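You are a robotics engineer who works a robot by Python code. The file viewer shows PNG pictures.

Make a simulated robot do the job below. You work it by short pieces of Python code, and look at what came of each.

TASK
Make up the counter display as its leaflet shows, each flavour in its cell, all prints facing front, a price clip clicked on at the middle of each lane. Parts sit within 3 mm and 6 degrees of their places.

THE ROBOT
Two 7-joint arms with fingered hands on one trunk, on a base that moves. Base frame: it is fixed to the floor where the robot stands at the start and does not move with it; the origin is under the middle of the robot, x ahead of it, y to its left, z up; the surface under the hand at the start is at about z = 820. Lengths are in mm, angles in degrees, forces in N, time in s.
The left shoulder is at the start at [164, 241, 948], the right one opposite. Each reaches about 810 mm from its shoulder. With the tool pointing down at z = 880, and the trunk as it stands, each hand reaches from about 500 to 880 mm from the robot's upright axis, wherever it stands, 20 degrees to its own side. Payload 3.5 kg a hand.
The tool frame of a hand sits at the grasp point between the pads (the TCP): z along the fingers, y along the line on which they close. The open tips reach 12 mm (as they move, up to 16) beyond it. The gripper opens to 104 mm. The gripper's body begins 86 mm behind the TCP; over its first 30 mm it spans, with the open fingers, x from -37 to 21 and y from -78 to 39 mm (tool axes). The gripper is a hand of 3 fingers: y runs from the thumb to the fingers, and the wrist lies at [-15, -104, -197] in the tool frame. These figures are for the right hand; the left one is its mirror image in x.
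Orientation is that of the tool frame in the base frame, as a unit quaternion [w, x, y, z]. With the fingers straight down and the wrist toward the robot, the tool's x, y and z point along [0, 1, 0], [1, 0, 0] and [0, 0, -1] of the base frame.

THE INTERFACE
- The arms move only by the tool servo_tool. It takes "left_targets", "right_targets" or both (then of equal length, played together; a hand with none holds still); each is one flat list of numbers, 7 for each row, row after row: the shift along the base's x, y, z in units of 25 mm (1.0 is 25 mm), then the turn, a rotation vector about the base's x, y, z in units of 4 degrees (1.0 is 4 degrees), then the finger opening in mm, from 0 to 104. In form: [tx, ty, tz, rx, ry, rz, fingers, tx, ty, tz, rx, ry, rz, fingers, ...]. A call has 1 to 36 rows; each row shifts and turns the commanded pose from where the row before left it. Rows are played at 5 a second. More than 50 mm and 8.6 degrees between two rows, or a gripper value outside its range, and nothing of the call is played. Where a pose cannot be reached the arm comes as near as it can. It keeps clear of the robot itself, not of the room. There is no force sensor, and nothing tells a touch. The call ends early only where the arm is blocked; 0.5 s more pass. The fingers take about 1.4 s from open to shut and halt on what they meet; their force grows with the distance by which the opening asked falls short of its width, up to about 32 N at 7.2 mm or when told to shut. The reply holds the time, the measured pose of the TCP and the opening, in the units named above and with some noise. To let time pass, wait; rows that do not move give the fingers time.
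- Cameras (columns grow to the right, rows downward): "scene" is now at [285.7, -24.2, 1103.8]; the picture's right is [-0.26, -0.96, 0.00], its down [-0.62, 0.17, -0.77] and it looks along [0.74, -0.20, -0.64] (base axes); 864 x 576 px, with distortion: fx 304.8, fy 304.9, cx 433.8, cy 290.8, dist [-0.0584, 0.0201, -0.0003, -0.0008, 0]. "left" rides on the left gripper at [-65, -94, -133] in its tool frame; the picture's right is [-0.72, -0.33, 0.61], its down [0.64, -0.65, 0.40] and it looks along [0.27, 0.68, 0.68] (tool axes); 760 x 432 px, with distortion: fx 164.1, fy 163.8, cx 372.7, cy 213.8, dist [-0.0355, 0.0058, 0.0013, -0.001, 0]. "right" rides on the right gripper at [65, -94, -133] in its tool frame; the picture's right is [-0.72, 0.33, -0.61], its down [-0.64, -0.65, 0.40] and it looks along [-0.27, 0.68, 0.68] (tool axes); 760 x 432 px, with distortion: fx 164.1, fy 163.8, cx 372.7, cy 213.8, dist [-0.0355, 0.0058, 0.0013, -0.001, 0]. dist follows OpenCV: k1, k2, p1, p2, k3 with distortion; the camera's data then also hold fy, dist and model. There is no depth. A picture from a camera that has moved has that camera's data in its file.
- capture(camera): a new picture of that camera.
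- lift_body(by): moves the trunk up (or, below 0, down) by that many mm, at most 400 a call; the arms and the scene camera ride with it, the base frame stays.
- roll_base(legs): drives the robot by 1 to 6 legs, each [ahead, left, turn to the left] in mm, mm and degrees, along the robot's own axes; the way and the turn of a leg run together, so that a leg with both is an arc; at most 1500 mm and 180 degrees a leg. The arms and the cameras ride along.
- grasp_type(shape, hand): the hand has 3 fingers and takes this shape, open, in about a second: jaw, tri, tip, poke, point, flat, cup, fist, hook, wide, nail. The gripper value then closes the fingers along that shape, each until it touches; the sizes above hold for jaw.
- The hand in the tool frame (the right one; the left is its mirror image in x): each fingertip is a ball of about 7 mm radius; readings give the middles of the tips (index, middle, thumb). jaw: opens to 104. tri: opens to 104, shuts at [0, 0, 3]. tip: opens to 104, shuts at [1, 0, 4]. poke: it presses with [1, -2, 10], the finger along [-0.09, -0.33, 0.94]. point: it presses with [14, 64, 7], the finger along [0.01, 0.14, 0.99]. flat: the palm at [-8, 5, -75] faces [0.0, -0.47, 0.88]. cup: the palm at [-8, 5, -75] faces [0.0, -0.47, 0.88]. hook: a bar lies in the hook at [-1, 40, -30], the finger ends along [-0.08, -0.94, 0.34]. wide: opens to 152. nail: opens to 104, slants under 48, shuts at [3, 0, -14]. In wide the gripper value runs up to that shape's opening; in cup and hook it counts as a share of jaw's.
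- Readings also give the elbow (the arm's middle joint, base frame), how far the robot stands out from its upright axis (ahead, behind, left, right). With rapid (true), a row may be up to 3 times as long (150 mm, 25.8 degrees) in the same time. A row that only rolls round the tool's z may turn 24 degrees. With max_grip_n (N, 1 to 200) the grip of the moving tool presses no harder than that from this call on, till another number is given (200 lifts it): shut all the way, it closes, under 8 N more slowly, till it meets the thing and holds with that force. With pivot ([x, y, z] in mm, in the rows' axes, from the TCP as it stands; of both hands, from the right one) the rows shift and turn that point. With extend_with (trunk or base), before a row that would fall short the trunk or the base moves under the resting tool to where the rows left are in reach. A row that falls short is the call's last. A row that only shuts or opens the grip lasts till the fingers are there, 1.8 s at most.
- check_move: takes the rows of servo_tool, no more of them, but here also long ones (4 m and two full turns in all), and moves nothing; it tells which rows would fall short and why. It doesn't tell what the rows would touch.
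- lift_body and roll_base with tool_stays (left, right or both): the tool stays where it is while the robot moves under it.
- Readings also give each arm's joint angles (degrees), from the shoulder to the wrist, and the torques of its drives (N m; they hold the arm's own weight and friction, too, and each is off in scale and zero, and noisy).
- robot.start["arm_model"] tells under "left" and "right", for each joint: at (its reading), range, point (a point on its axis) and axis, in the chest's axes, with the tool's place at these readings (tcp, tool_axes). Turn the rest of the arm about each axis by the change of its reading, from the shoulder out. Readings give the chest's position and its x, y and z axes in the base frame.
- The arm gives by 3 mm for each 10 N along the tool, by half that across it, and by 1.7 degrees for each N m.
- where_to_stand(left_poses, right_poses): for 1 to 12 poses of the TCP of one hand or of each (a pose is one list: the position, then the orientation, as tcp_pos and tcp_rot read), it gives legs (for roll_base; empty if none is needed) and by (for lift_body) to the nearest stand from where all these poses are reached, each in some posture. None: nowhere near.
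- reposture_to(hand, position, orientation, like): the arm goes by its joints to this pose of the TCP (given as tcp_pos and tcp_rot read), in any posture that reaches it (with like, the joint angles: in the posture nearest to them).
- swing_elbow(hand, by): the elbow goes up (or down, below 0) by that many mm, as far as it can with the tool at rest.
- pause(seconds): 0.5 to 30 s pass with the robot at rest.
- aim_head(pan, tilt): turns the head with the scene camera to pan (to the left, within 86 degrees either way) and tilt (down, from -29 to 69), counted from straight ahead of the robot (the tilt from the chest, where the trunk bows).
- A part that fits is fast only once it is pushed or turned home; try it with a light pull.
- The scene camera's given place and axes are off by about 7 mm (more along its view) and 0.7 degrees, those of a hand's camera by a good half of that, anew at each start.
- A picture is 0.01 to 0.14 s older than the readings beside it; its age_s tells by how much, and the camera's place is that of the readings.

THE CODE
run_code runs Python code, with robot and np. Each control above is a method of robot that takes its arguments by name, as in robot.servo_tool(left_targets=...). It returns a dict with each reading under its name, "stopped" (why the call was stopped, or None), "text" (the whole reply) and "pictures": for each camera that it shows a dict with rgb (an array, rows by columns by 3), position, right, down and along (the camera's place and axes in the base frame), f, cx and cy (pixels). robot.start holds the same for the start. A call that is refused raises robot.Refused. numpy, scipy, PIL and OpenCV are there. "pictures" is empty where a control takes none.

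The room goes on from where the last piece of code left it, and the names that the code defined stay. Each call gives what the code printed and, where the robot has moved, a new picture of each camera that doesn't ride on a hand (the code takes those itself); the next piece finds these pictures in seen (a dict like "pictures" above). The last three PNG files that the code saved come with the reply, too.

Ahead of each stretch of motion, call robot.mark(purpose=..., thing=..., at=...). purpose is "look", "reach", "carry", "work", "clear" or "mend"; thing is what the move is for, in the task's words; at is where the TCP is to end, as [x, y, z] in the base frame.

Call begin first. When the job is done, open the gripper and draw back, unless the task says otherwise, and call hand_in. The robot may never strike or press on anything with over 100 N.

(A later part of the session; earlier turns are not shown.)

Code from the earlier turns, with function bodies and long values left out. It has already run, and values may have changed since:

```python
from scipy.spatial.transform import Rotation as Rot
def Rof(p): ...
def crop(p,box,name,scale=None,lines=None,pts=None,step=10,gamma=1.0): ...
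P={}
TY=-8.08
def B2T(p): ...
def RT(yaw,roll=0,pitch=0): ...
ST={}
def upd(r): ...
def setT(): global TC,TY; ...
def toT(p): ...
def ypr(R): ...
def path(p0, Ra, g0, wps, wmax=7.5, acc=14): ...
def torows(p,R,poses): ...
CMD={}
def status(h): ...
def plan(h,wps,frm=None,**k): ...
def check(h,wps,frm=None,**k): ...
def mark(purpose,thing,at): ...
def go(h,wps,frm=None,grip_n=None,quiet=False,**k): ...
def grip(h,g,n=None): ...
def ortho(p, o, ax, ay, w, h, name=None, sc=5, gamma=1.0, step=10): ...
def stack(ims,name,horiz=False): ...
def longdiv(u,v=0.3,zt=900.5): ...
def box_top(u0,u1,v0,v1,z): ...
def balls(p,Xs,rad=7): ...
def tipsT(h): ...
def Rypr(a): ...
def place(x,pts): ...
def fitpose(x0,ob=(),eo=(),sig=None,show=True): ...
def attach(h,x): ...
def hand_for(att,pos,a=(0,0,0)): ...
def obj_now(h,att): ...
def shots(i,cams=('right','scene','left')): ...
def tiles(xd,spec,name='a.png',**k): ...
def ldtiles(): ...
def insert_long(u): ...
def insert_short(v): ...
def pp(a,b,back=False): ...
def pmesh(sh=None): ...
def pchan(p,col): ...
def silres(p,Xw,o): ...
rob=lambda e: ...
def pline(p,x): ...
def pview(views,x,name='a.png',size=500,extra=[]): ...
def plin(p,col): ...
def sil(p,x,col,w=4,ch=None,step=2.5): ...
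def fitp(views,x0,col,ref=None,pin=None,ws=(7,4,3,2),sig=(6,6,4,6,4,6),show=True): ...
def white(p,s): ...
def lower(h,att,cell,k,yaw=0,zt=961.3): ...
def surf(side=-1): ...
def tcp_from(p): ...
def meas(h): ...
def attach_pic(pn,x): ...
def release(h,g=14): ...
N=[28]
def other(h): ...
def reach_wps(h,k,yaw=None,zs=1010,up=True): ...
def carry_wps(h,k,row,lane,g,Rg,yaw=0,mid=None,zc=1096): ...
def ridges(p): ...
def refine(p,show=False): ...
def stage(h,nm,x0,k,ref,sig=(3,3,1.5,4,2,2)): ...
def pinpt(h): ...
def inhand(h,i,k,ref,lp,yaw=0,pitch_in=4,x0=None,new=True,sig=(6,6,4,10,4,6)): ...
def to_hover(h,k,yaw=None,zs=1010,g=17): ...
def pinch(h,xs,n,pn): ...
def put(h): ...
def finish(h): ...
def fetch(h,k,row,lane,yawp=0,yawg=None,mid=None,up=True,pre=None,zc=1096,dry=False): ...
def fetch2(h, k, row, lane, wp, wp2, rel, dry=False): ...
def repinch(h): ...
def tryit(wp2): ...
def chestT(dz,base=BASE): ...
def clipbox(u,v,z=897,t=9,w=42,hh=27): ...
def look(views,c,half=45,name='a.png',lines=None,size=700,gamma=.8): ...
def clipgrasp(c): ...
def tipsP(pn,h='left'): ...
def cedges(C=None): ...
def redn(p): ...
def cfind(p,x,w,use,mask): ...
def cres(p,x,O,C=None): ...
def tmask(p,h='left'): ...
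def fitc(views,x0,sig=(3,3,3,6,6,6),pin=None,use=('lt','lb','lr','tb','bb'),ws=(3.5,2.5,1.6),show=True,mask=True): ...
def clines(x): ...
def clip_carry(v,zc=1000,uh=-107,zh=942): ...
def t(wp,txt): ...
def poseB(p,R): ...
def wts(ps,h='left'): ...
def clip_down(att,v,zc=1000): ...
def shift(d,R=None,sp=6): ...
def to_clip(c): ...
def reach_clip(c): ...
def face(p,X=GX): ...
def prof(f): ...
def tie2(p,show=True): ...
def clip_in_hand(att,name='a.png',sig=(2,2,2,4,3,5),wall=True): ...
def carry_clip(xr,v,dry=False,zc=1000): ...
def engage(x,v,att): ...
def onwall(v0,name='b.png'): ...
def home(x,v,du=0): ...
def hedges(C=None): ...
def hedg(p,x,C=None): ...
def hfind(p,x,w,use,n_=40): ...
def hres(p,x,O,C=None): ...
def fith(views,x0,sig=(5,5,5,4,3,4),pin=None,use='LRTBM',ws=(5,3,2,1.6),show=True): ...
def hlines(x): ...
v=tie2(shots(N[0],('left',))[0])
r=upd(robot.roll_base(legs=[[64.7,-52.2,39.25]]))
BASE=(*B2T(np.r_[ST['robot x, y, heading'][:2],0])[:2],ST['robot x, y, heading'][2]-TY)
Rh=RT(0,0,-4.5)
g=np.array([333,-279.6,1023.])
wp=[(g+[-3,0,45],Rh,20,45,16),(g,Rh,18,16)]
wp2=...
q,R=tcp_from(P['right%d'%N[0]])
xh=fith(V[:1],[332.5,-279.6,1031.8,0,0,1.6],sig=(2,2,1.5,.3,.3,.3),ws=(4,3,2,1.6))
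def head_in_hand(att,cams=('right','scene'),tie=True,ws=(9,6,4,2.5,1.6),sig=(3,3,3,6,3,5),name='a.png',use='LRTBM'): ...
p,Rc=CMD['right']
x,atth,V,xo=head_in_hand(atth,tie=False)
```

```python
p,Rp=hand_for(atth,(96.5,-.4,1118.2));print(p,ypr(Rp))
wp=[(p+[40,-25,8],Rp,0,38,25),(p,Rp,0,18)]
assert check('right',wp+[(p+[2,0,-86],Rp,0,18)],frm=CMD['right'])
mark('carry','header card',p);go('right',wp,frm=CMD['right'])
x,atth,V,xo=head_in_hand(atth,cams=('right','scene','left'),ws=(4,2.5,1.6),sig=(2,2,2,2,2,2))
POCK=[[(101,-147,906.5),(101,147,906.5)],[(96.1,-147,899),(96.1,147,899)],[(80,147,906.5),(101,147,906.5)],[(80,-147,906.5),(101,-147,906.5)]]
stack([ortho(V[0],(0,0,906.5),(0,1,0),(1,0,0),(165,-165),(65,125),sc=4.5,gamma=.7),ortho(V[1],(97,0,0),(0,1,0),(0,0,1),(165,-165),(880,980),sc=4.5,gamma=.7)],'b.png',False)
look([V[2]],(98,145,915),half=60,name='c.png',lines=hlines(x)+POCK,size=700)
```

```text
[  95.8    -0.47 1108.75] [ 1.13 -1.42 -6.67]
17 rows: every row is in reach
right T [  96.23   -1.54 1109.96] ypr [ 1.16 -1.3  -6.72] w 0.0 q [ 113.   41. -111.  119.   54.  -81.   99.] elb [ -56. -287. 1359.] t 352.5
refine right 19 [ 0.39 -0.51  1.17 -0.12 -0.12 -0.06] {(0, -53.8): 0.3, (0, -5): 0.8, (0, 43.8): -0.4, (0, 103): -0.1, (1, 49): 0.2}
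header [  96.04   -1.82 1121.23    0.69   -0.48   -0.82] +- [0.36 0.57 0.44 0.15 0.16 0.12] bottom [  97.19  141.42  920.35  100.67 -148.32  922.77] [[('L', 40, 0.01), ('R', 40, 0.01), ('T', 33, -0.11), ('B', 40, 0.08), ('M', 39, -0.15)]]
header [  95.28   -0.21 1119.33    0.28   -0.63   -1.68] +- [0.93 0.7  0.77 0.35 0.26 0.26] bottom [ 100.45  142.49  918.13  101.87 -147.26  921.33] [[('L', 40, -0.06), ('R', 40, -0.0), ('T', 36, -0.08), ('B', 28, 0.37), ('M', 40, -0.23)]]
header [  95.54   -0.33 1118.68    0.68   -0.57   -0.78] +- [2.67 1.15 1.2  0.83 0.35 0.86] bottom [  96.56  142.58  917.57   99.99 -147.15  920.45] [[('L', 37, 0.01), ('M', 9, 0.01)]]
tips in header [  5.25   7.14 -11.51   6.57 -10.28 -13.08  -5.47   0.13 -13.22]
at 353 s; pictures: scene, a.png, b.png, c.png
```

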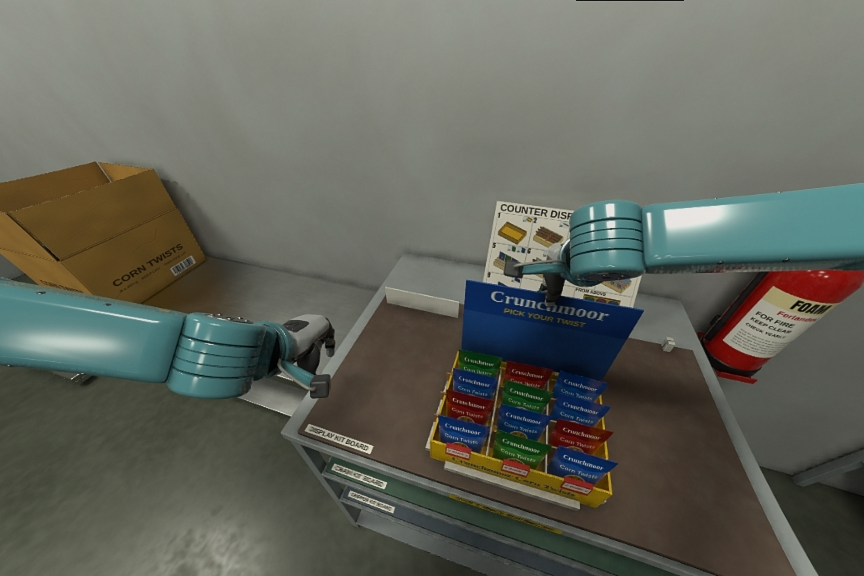

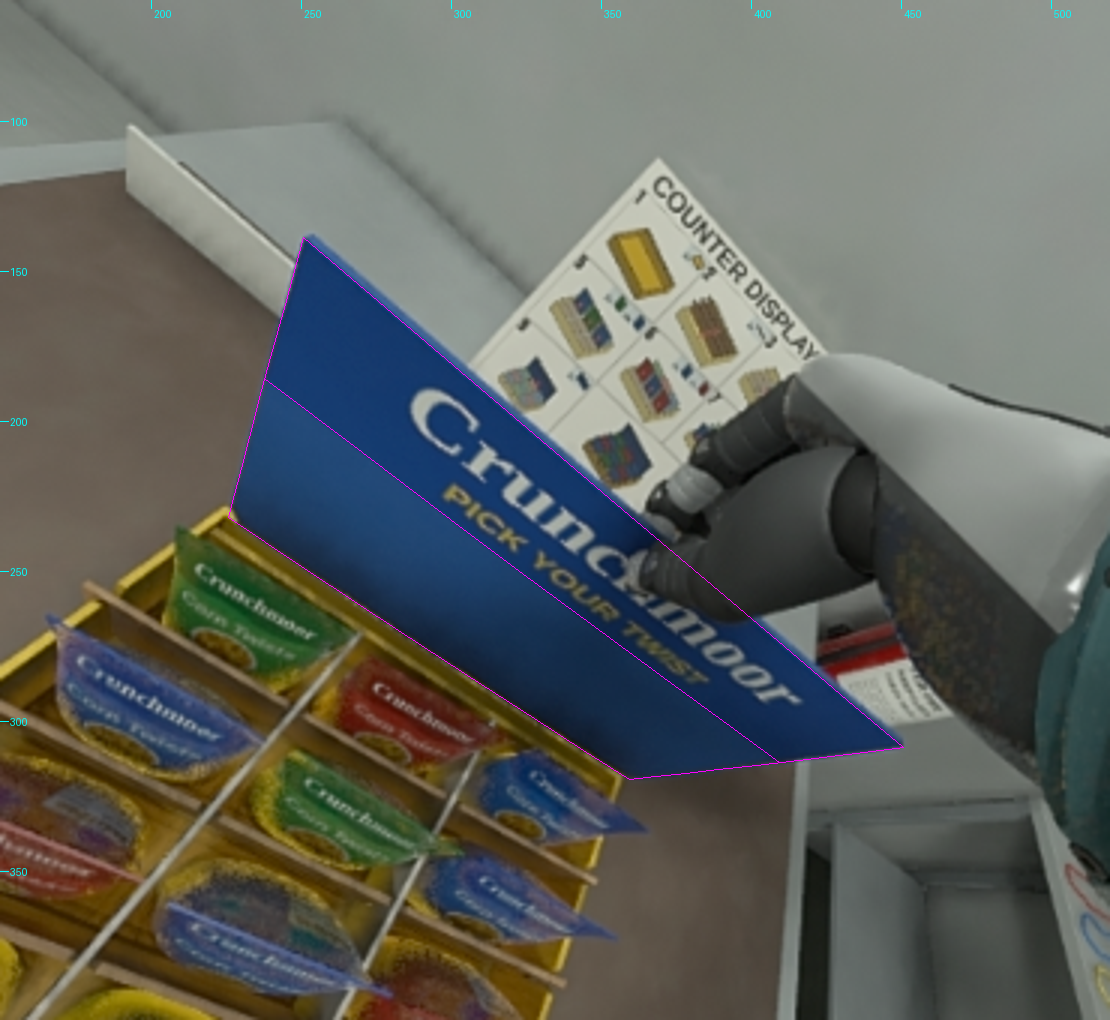

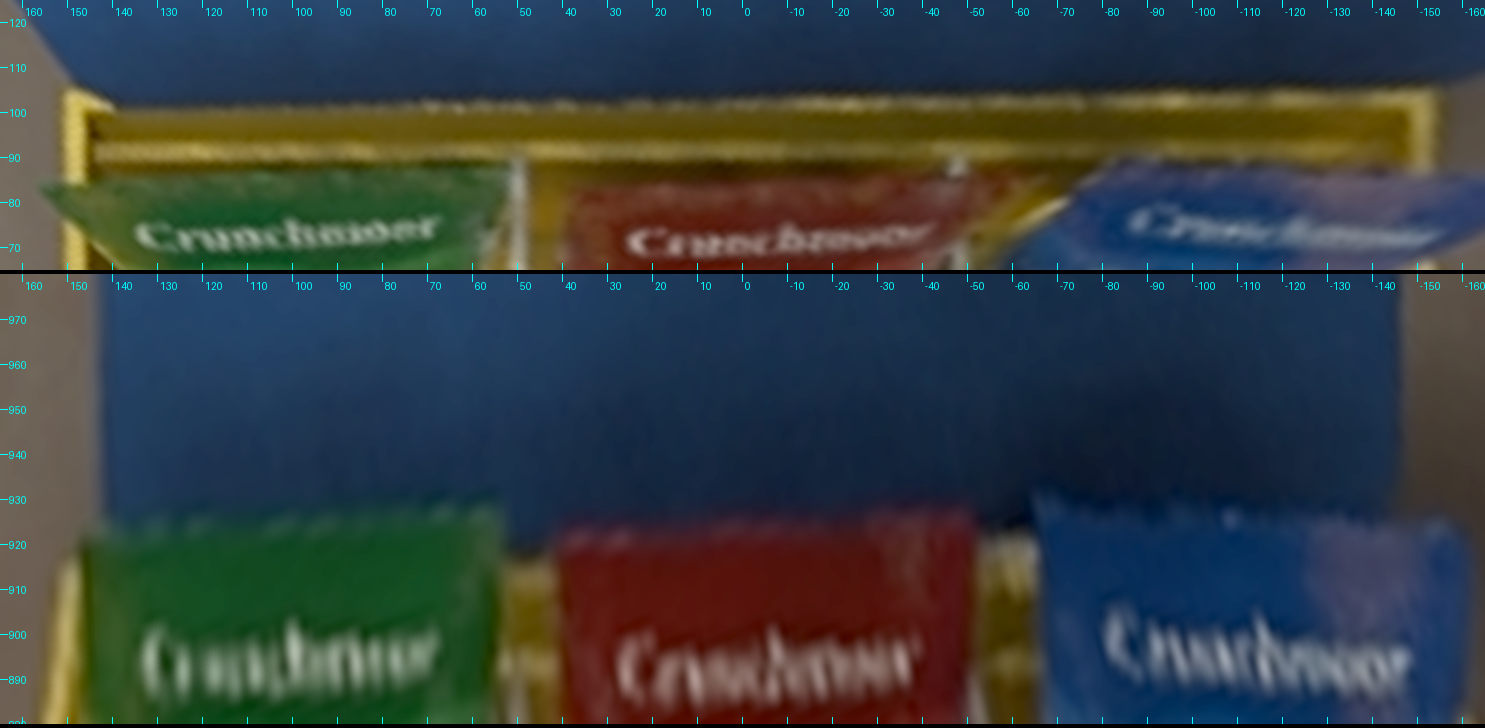

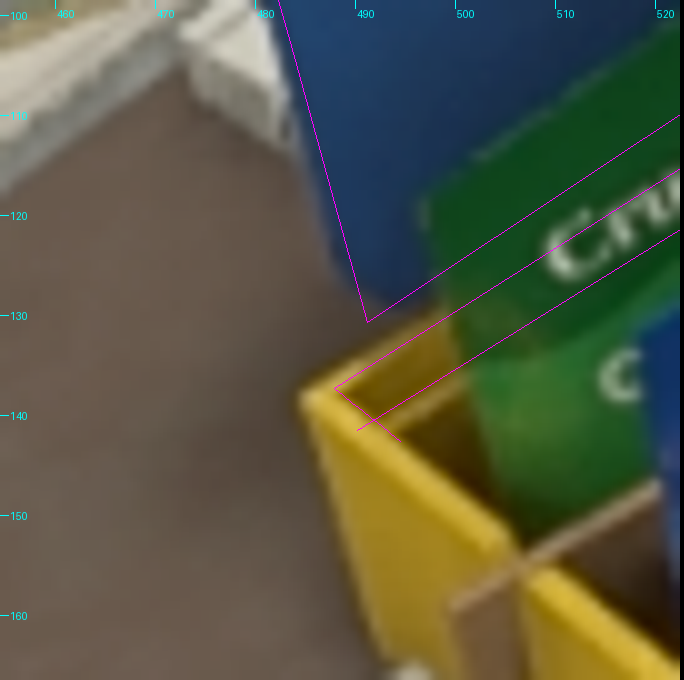

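```python
xn=np.array([95.8,-1.0,1119.7,.65,-.55,-.9]);xt=np.array([95.3,-.4,1102.7,0,0,-.3])
def hmove(xn,xt,frac=1.):
    p,R=CMD['right'];D=Rypr(xt[3:])@Rypr(xn[3:]).T;return xt[:3]+D@(p-xn[:3]),D@R
p1,R1=hmove(xn,xt);print(p1-CMD['right'][0],ypr(R1))
mark('carry','header card',p1+[3,0,-66])
go('right',[(p1+[0,0,9],R1,0,4,2),(p1,R1,0,4)],frm=CMD['right'])
x,atth,V,xo=head_in_hand(atth,cams=('right','scene','left'),ws=(3,2,1.6),sig=(2,2,2,1,1,1),use='LRTBM')
def pockview(V,x):
    stack([ortho(V[0],(0,0,906.5),(0,1,0),(1,0,0),(165,-165),(65,125),sc=4.5,gamma=.7),ortho(V[0],(0,0,899),(0,1,0),(1,0,0),(165,-165),(65,125),sc=4.5,gamma=.7),ortho(V[1],(97,0,0),(0,1,0),(0,0,1),(165,-165),(880,980),sc=4.5,gamma=.7)],'b.png',False)
    look([V[2]],(98,145,915),half=50,name='c.png',size=700)
pockview(V,x)
```

```text
[ -0.61   0.71 -16.99] [ 0.49 -0.87 -6.07]
right T [  94.86   -0.39 1092.89] ypr [ 0.7  -0.9  -5.98] w 0.0 q [ 110.   41. -112.  118.   52.  -80.  100.] elb [ -50. -285. 1351.] t 353.9
refine right 17 [ 0.43 -1.09  0.43 -0.15 -0.08 -0.2 ] {(0, -5): 0.7, (0, 43.8): -0.8, (1, 49): 0.5}
header [  95.04   -1.37 1102.9     0.13   -0.03   -0.16] +- [0.35 0.56 0.46 0.14 0.17 0.11] bottom [  95.27  143.39  903.11   95.93 -146.37  903.29] [[('L', 40, 0.01), ('R', 40, 0.03), ('T', 33, -0.36), ('B', 40, 0.03), ('M', 39, -0.16)]]
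header [  95.61   -0.42 1101.79    0.23   -0.06    0.2 ] +- [0.76 0.55 0.68 0.31 0.23 0.23] bottom [  94.31  144.24  901.94   95.49 -145.53  902.25] [[('L', 37, 0.01), ('R', 37, 0.02), ('T', 37, 0.11), ('B', 7, -0.21), ('M', 40, 0.12)]]
header [  94.52   -0.03 1101.88   -0.04   -0.07    0.16] +- [2.38 0.79 1.07 0.36 0.22 0.41] bottom [  94.06  144.62  902.02   93.87 -145.15  902.36] [[('L', 40, 0.01), ('B', 5, -0.06), ('M', 12, 0.0)]]
tips in header [  5.17   7.07 -11.52   6.51 -10.35 -13.1   -5.54   0.05 -13.23]
at 354 s; pictures: scene, a.png, b.png, c.png
```

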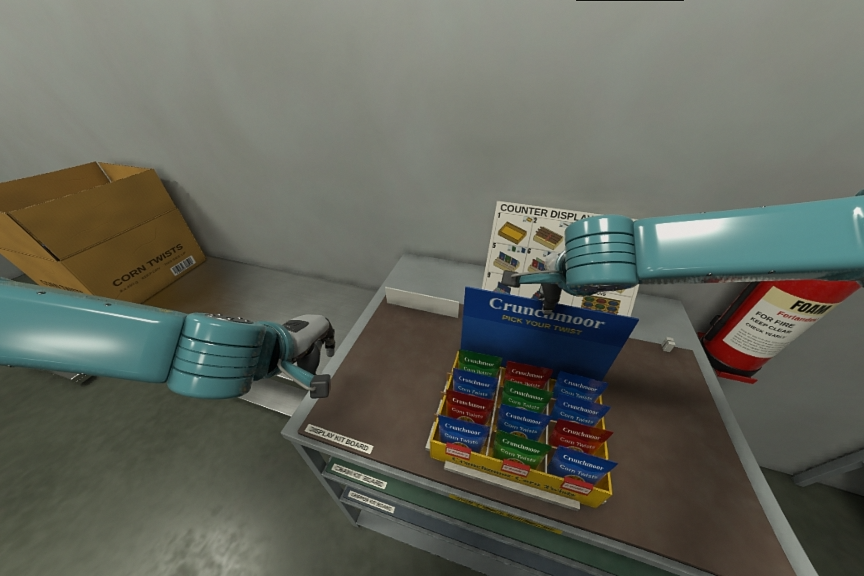

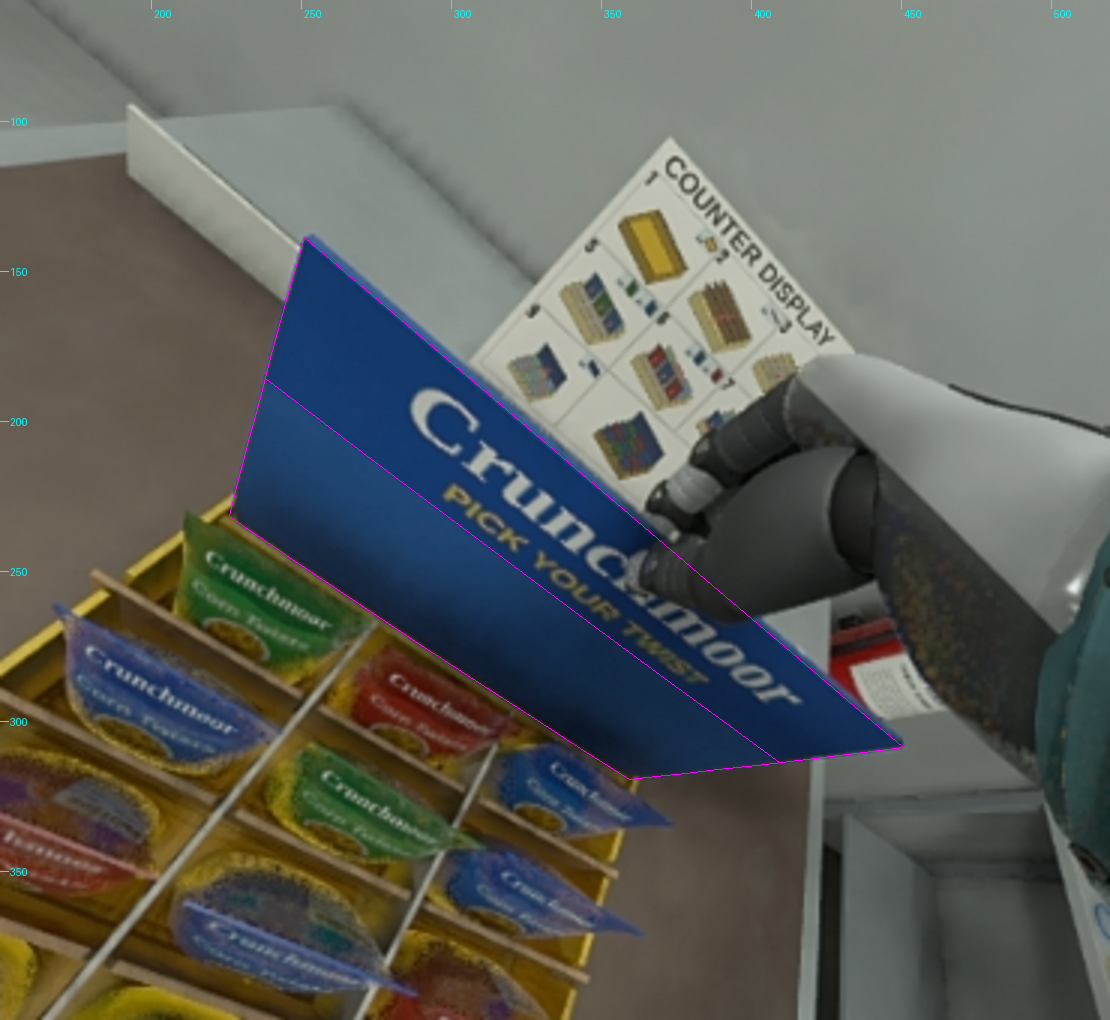

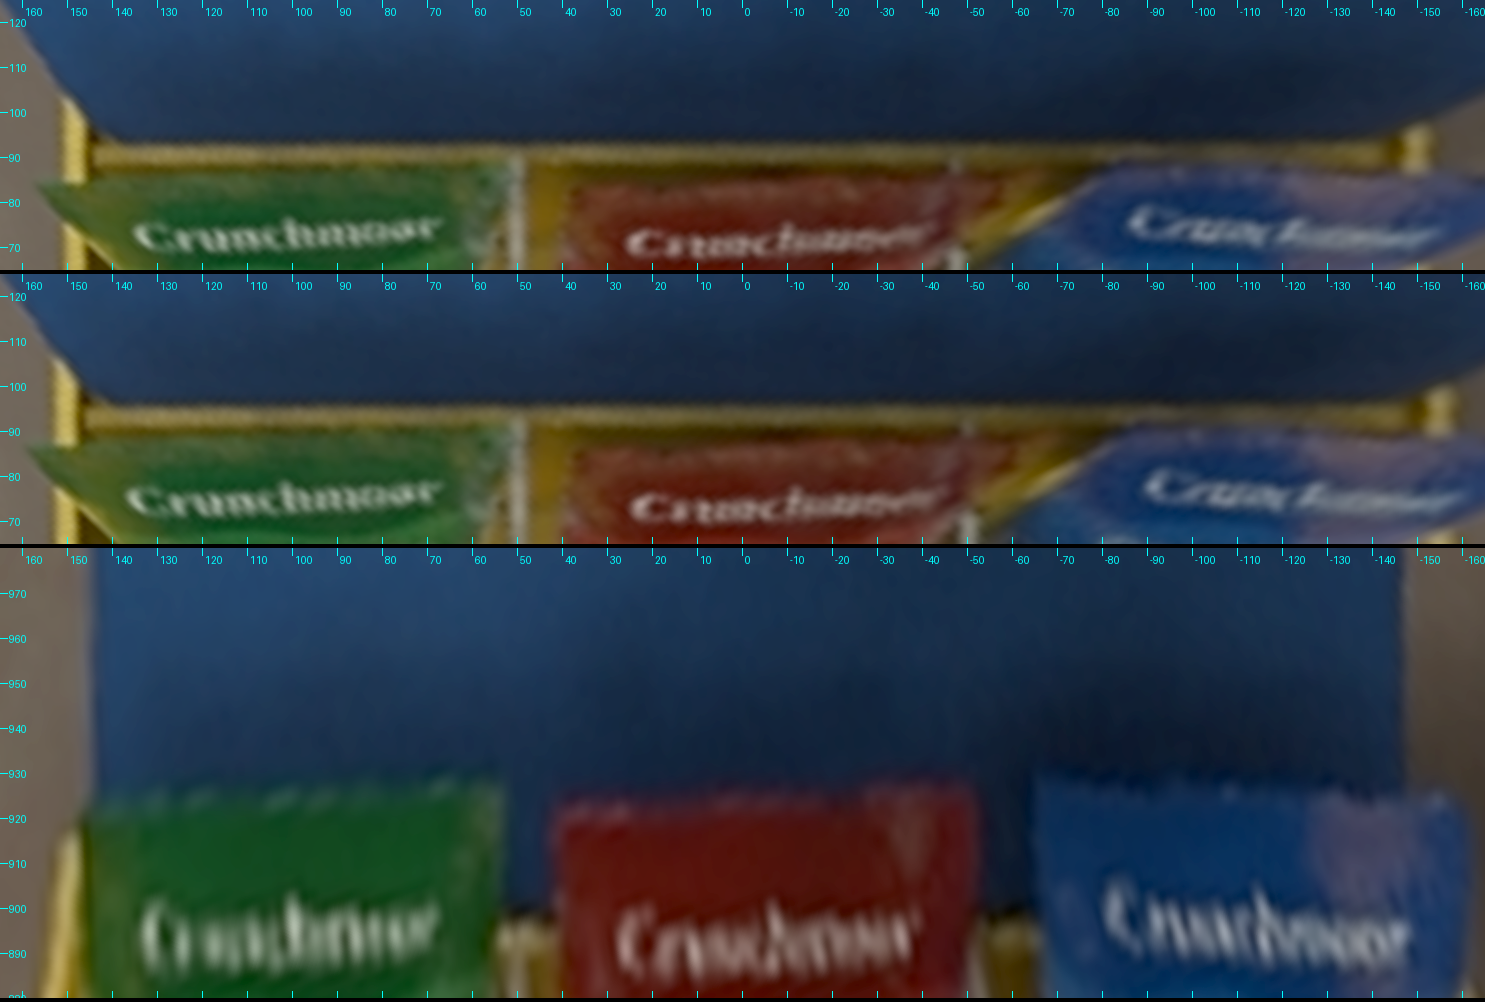

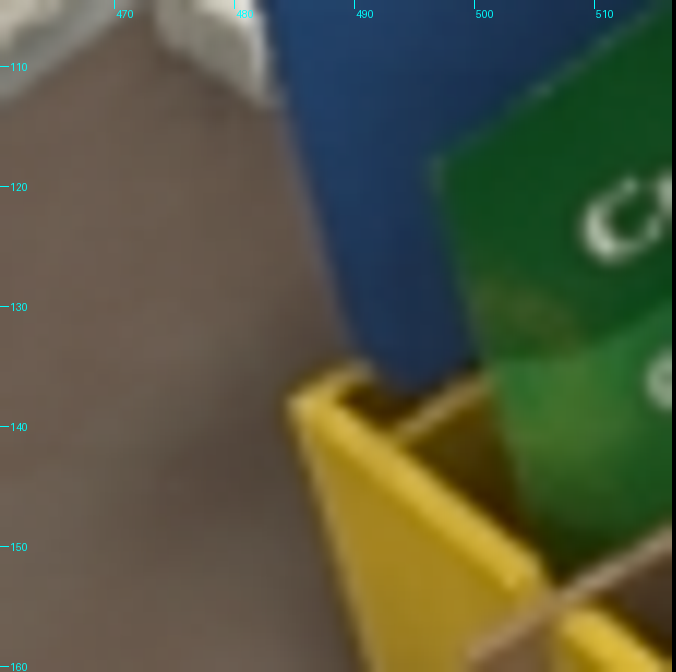

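```python
p,R=CMD['right'];tq0=np.array(ST['right_joint torques'])
go('right',[(p+[5.5,.2,0],R,0,3,.5),(p+[5.5,.2,-9],R,0,3)],frm=CMD['right']);print(CMD['right'][0],np.array(ST['right_joint torques'])-tq0)
x,atth,V,xo=head_in_hand(atth,cams=('right','scene','left'),ws=(3,2,1.6),sig=(2,2,2,1,1,1),use='LRTM');pockview(V,x)
```

```text
right T [ 101.22    0.75 1083.32] ypr [ 0.66 -0.87 -5.87] w 0.0 q [ 109.   41. -112.  117.   51.  -79.  100.] elb [ -47. -286. 1342.] t 355.2
[ 100.69    0.44 1082.75] [ 0.4  -0.32  0.05 -0.29 -0.04  0.02  0.  ]
refine right 17 [ 0.13 -0.    0.36 -0.01 -0.03 -0.11] {(0, -5): 0.8, (0, 43.8): -0.8}
header [ 101.12    1.   1093.      0.17    0.11    0.65] +- [0.42 0.64 0.52 0.17 0.17 0.19] bottom [  98.44  146.24  893.59   99.28 -143.52  893.05] [[('L', 40, 0.04), ('R', 40, 0.04), ('T', 33, -0.15), ('M', 39, -0.13)]]
header [ 100.98   -0.15 1092.73    0.16   -0.17    0.57] +- [0.86 0.57 0.73 0.32 0.24 0.42] bottom [  98.57  144.13  892.62   99.4  -145.63  893.48] [[('L', 36, -0.02), ('R', 36, -0.0), ('T', 36, 0.02), ('M', 40, 0.01)]]
header [ 100.65    0.07 1092.71    0.2    -0.1     0.78] +- [2.59 1.06 1.34 0.75 0.33 0.85] bottom [  97.41  144.6   892.79   98.44 -145.16  893.28] [[('L', 40, 0.0), ('M', 13, 0.01)]]
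tips in header [  5.18   7.2  -11.52   6.53 -10.22 -13.08  -5.52   0.19 -13.34]
at 355 s; pictures: scene, a.png, b.png, c.png
```

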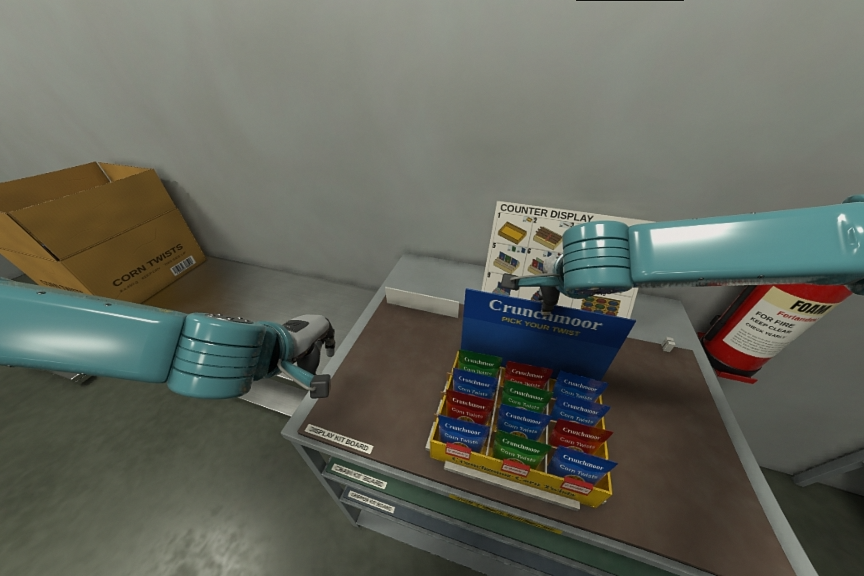

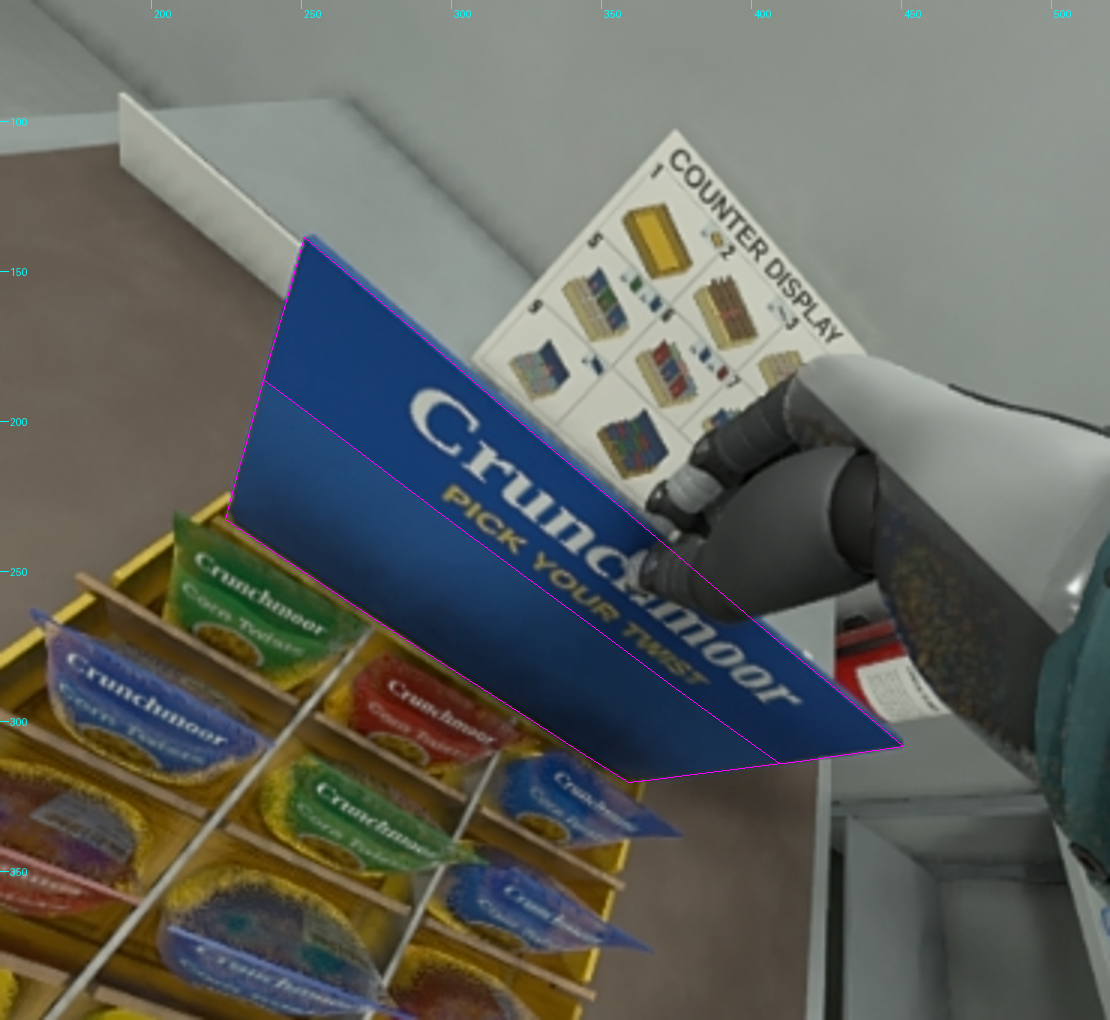

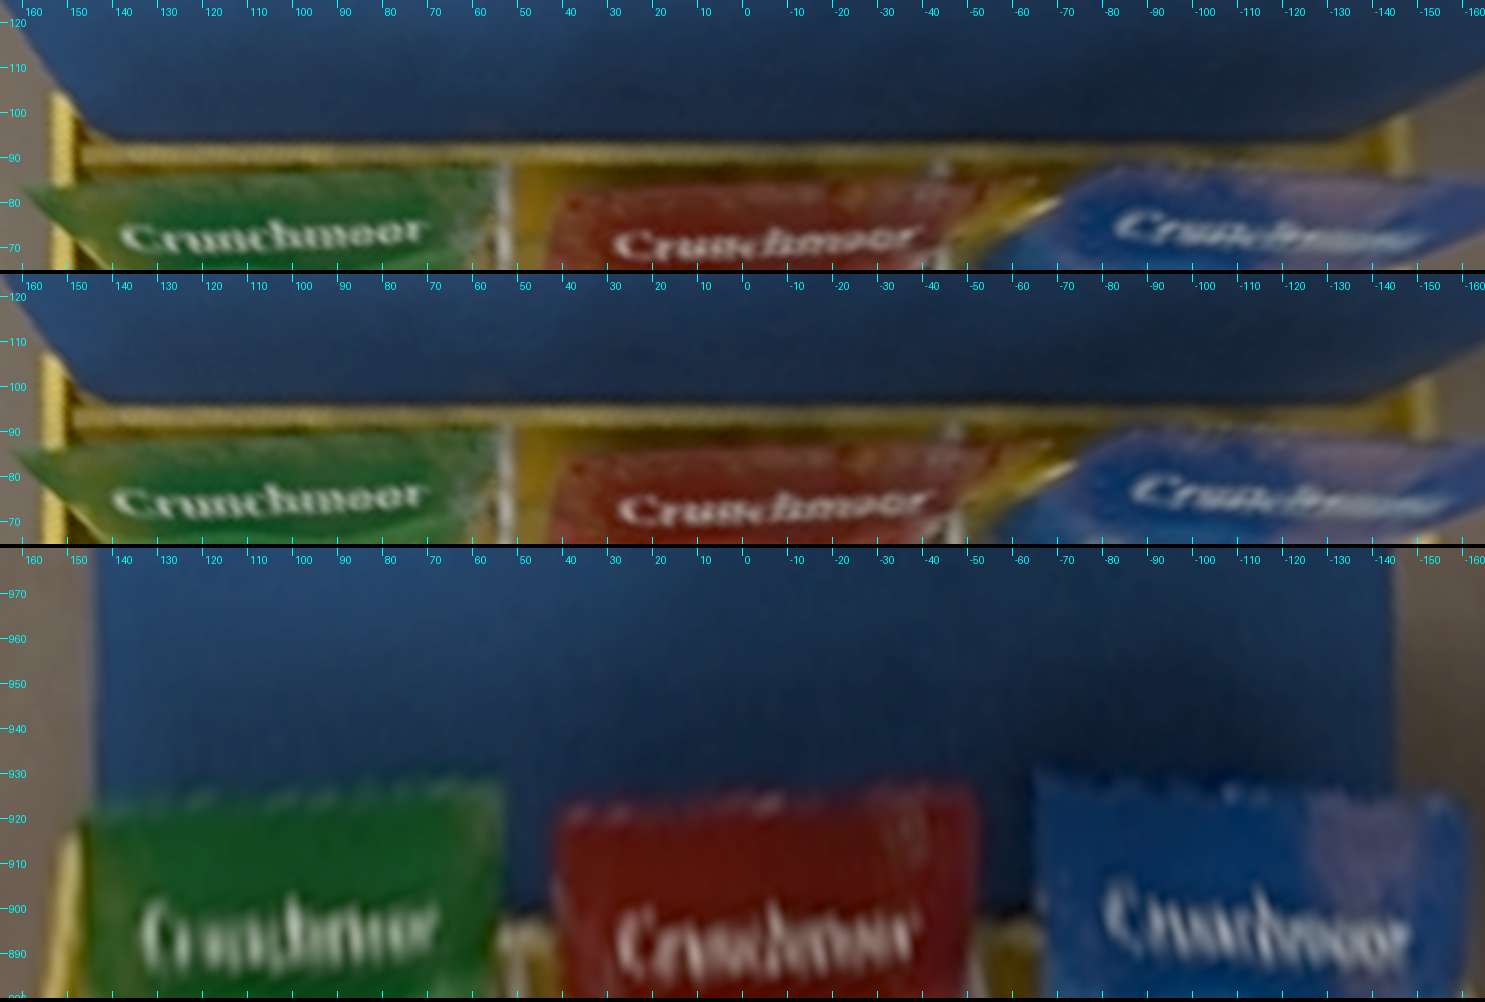

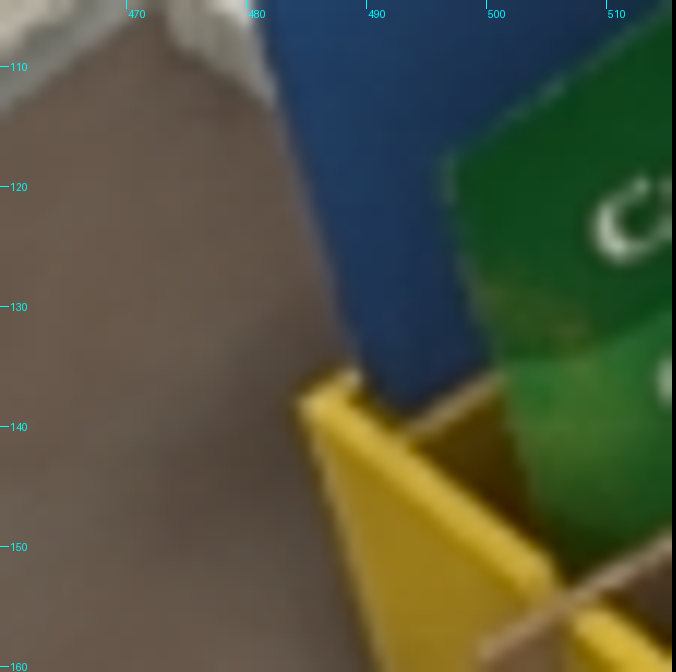

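```python
p,R=CMD['right'];tq0=np.array(ST['right_joint torques'])
go('right',[(p+[-2,-.6,-18],R,0,9,5),(p+[-2,-.6,-50],R,0,11,2),(p+[-2,-.6,-59],R,0,3)],frm=CMD['right'],grip_n=15);print(CMD['right'][0],np.array(ST['right_joint torques'])-tq0)
x,atth,V,xo=head_in_hand(atth,cams=('right','scene','left'),ws=(3,2,1.6),sig=(2,2,2,1,1,1),use='LRTM');pockview(V,x)
```

```text
right T [  98.58   -1.04 1026.36] ypr [ 0.68 -0.88 -6.14] w 0.0 q [ 103.   39. -116.  116.   43.  -77.  106.] elb [ -39. -278. 1315.] t 357.2
[  98.69   -0.16 1023.75] [-2.12  0.44 -1.43  0.47  0.51  0.14  0.  ]
refine right 15 [ 0.02 -1.31  0.5  -0.16 -0.02 -0.09] {(0, -5): 0.7, (0, 43.8): -0.8, (1, 49): 0.6}
header [  98.7    -2.55 1036.85   -0.11   -0.04    0.26] +- [0.46 0.72 0.52 0.21 0.23 0.26] bottom [  98.06  142.18  837.05   97.51 -147.58  837.26] [[('L', 30, 0.02), ('R', 29, 0.01), ('T', 33, -0.11), ('M', 31, -0.1)]]
header [  98.     -1.9  1034.99   -0.33   -0.16   -1.01] +- [0.87 0.61 0.86 0.38 0.35 0.49] bottom [ 102.35  142.39  834.92  100.69 -147.37  835.74] [[('L', 24, -0.02), ('R', 24, -0.02), ('T', 34, 0.24), ('M', 38, 0.15)]]
header [  99.22   -2.2  1034.92   -0.38   -0.11   -0.11] +- [2.12 0.72 1.13 0.56 0.29 0.6 ] bottom [ 100.55  142.3   834.95   98.61 -147.46  835.49] [[('L', 29, 0.03), ('T', 11, 0.01), ('M', 22, 0.02)]]
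tips in header [  5.29   5.26 -12.67   6.68  -9.73 -13.18  -5.66  -0.9  -13.82]
at 357 s; pictures: scene, a.png, b.png, c.png
```

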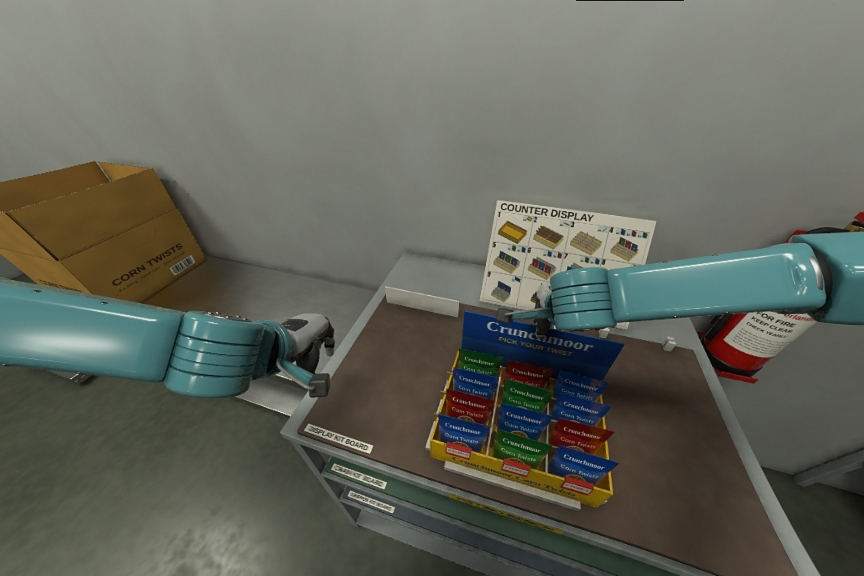

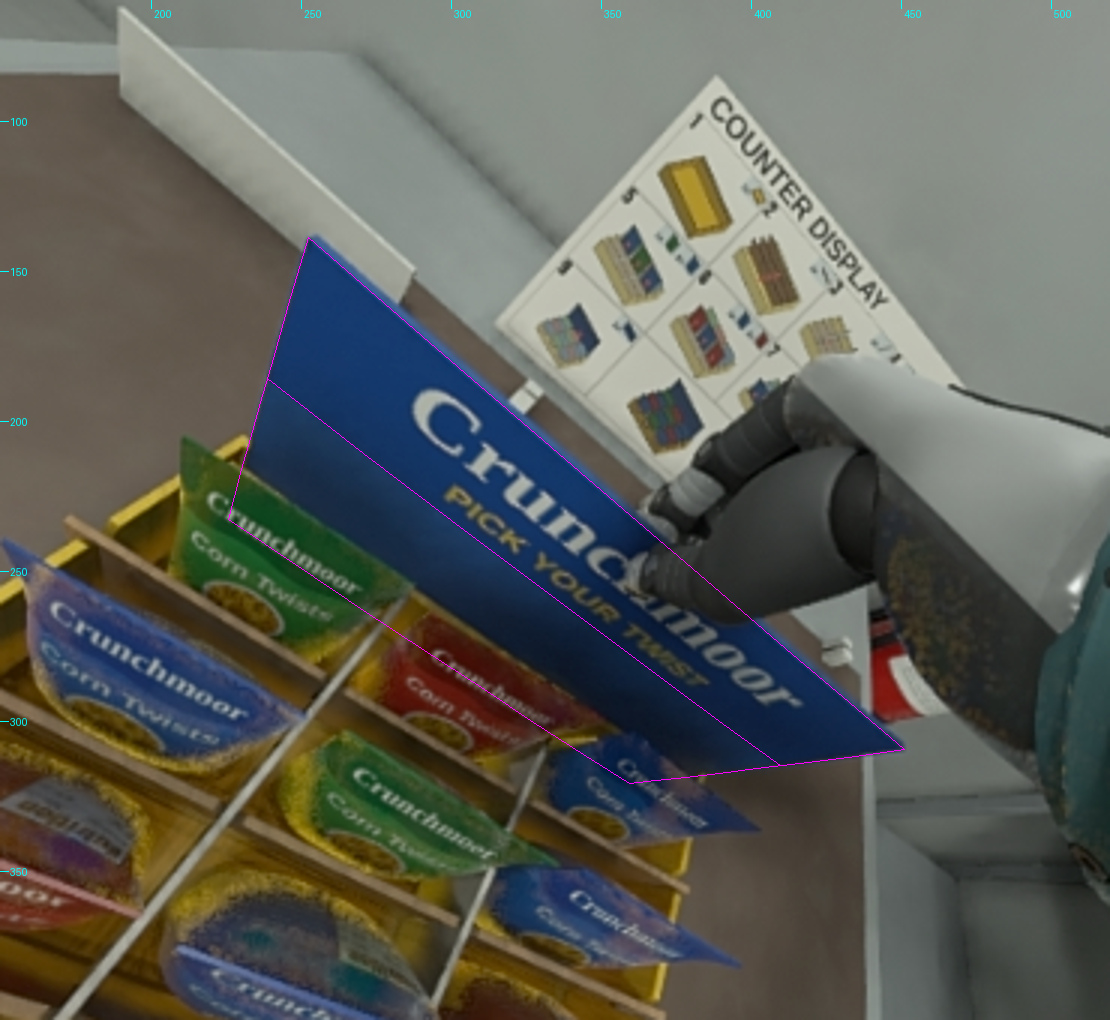

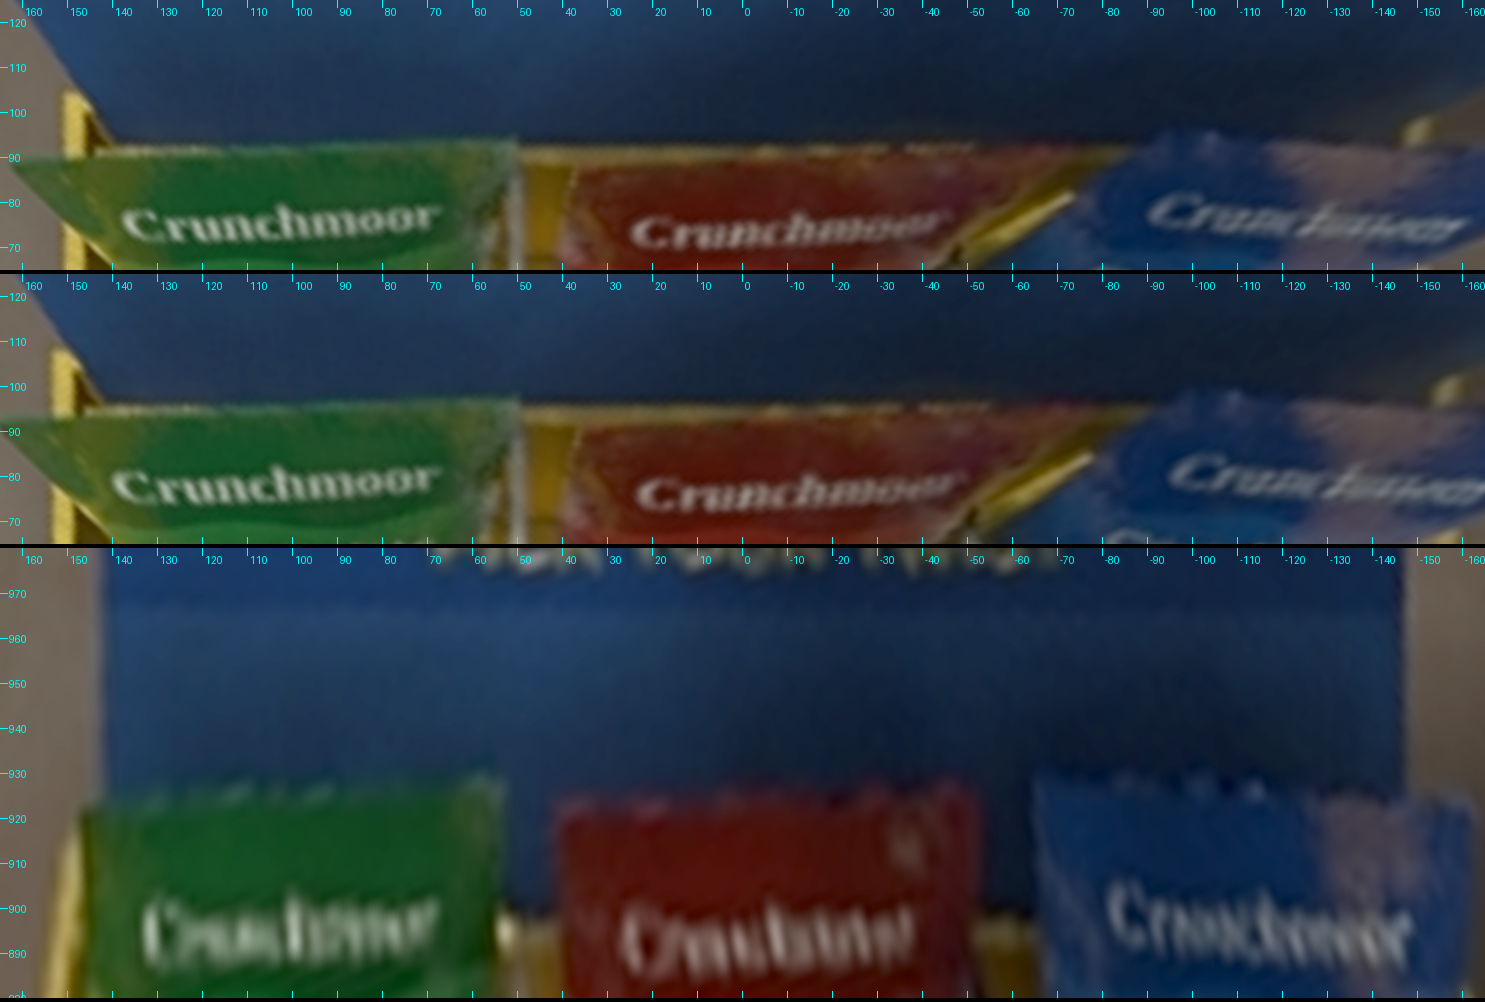

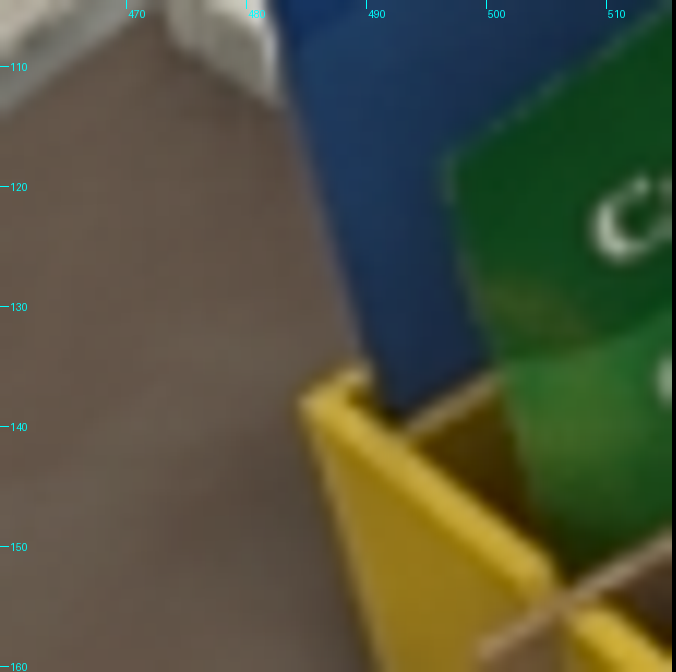

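```python
p,R=CMD['right']
go('right',[(p+[0,.5,4],R,0,3,.5),(p+[0,1.7,4],R,0,2,.5),(p+[0,1.7,.8],R,0,2)],frm=CMD['right']);print(CMD['right'][0],np.array(ST['right_joint torques'])-tq0)
x,atth,V,xo=head_in_hand(atth,cams=('right','scene','left'),ws=(3,2,1.6),sig=(2,2,2,1,1,1),use='LRTM');pockview(V,x)
```

```text
right T [  99.67    0.47 1026.75] ypr [ 0.68 -0.9  -5.98] w 0.0 q [ 103.   39. -116.  116.   43.  -77.  105.] elb [ -40. -275. 1313.] t 358.2
[  98.69    1.54 1024.55] [-1.01  1.13 -0.99  0.93  0.25  0.04  0.01]
refine right 17 [ 0.33 -0.95  0.82 -0.11 -0.05 -0.08] {(0, -53.8): 0.3, (0, -5): 0.5, (0, 43.8): -1.0, (1, 49): 0.4}
header [  99.13   -0.69 1036.7    -0.03    0.02    0.51] +- [0.44 0.69 0.51 0.2  0.22 0.24] bottom [  97.42  144.25  837.05   97.26 -145.52  836.98] [[('L', 30, 0.01), ('R', 30, 0.03), ('T', 33, -0.08), ('M', 32, -0.11)]]
header [  98.78    0.25 1034.91   -0.29   -0.15   -0.74] +- [0.88 0.62 0.88 0.38 0.36 0.51] bottom [ 102.07  144.59  834.85  100.63 -145.17  835.62] [[('L', 24, -0.02), ('R', 24, -0.01), ('T', 36, 0.31), ('M', 38, 0.16)]]
header [  99.8     0.03 1034.87   -0.27   -0.09    0.07] +- [2.12 0.7  1.12 0.56 0.29 0.6 ] bottom [ 100.22  144.61  834.96   98.86 -145.15  835.39] [[('L', 28, -0.0), ('T', 11, 0.03), ('M', 21, 0.01)]]
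tips in header [  5.31   5.34 -12.5    6.68  -9.65 -13.    -5.65  -0.81 -13.67]
at 358 s; pictures: scene, a.png, b.png, c.png
```

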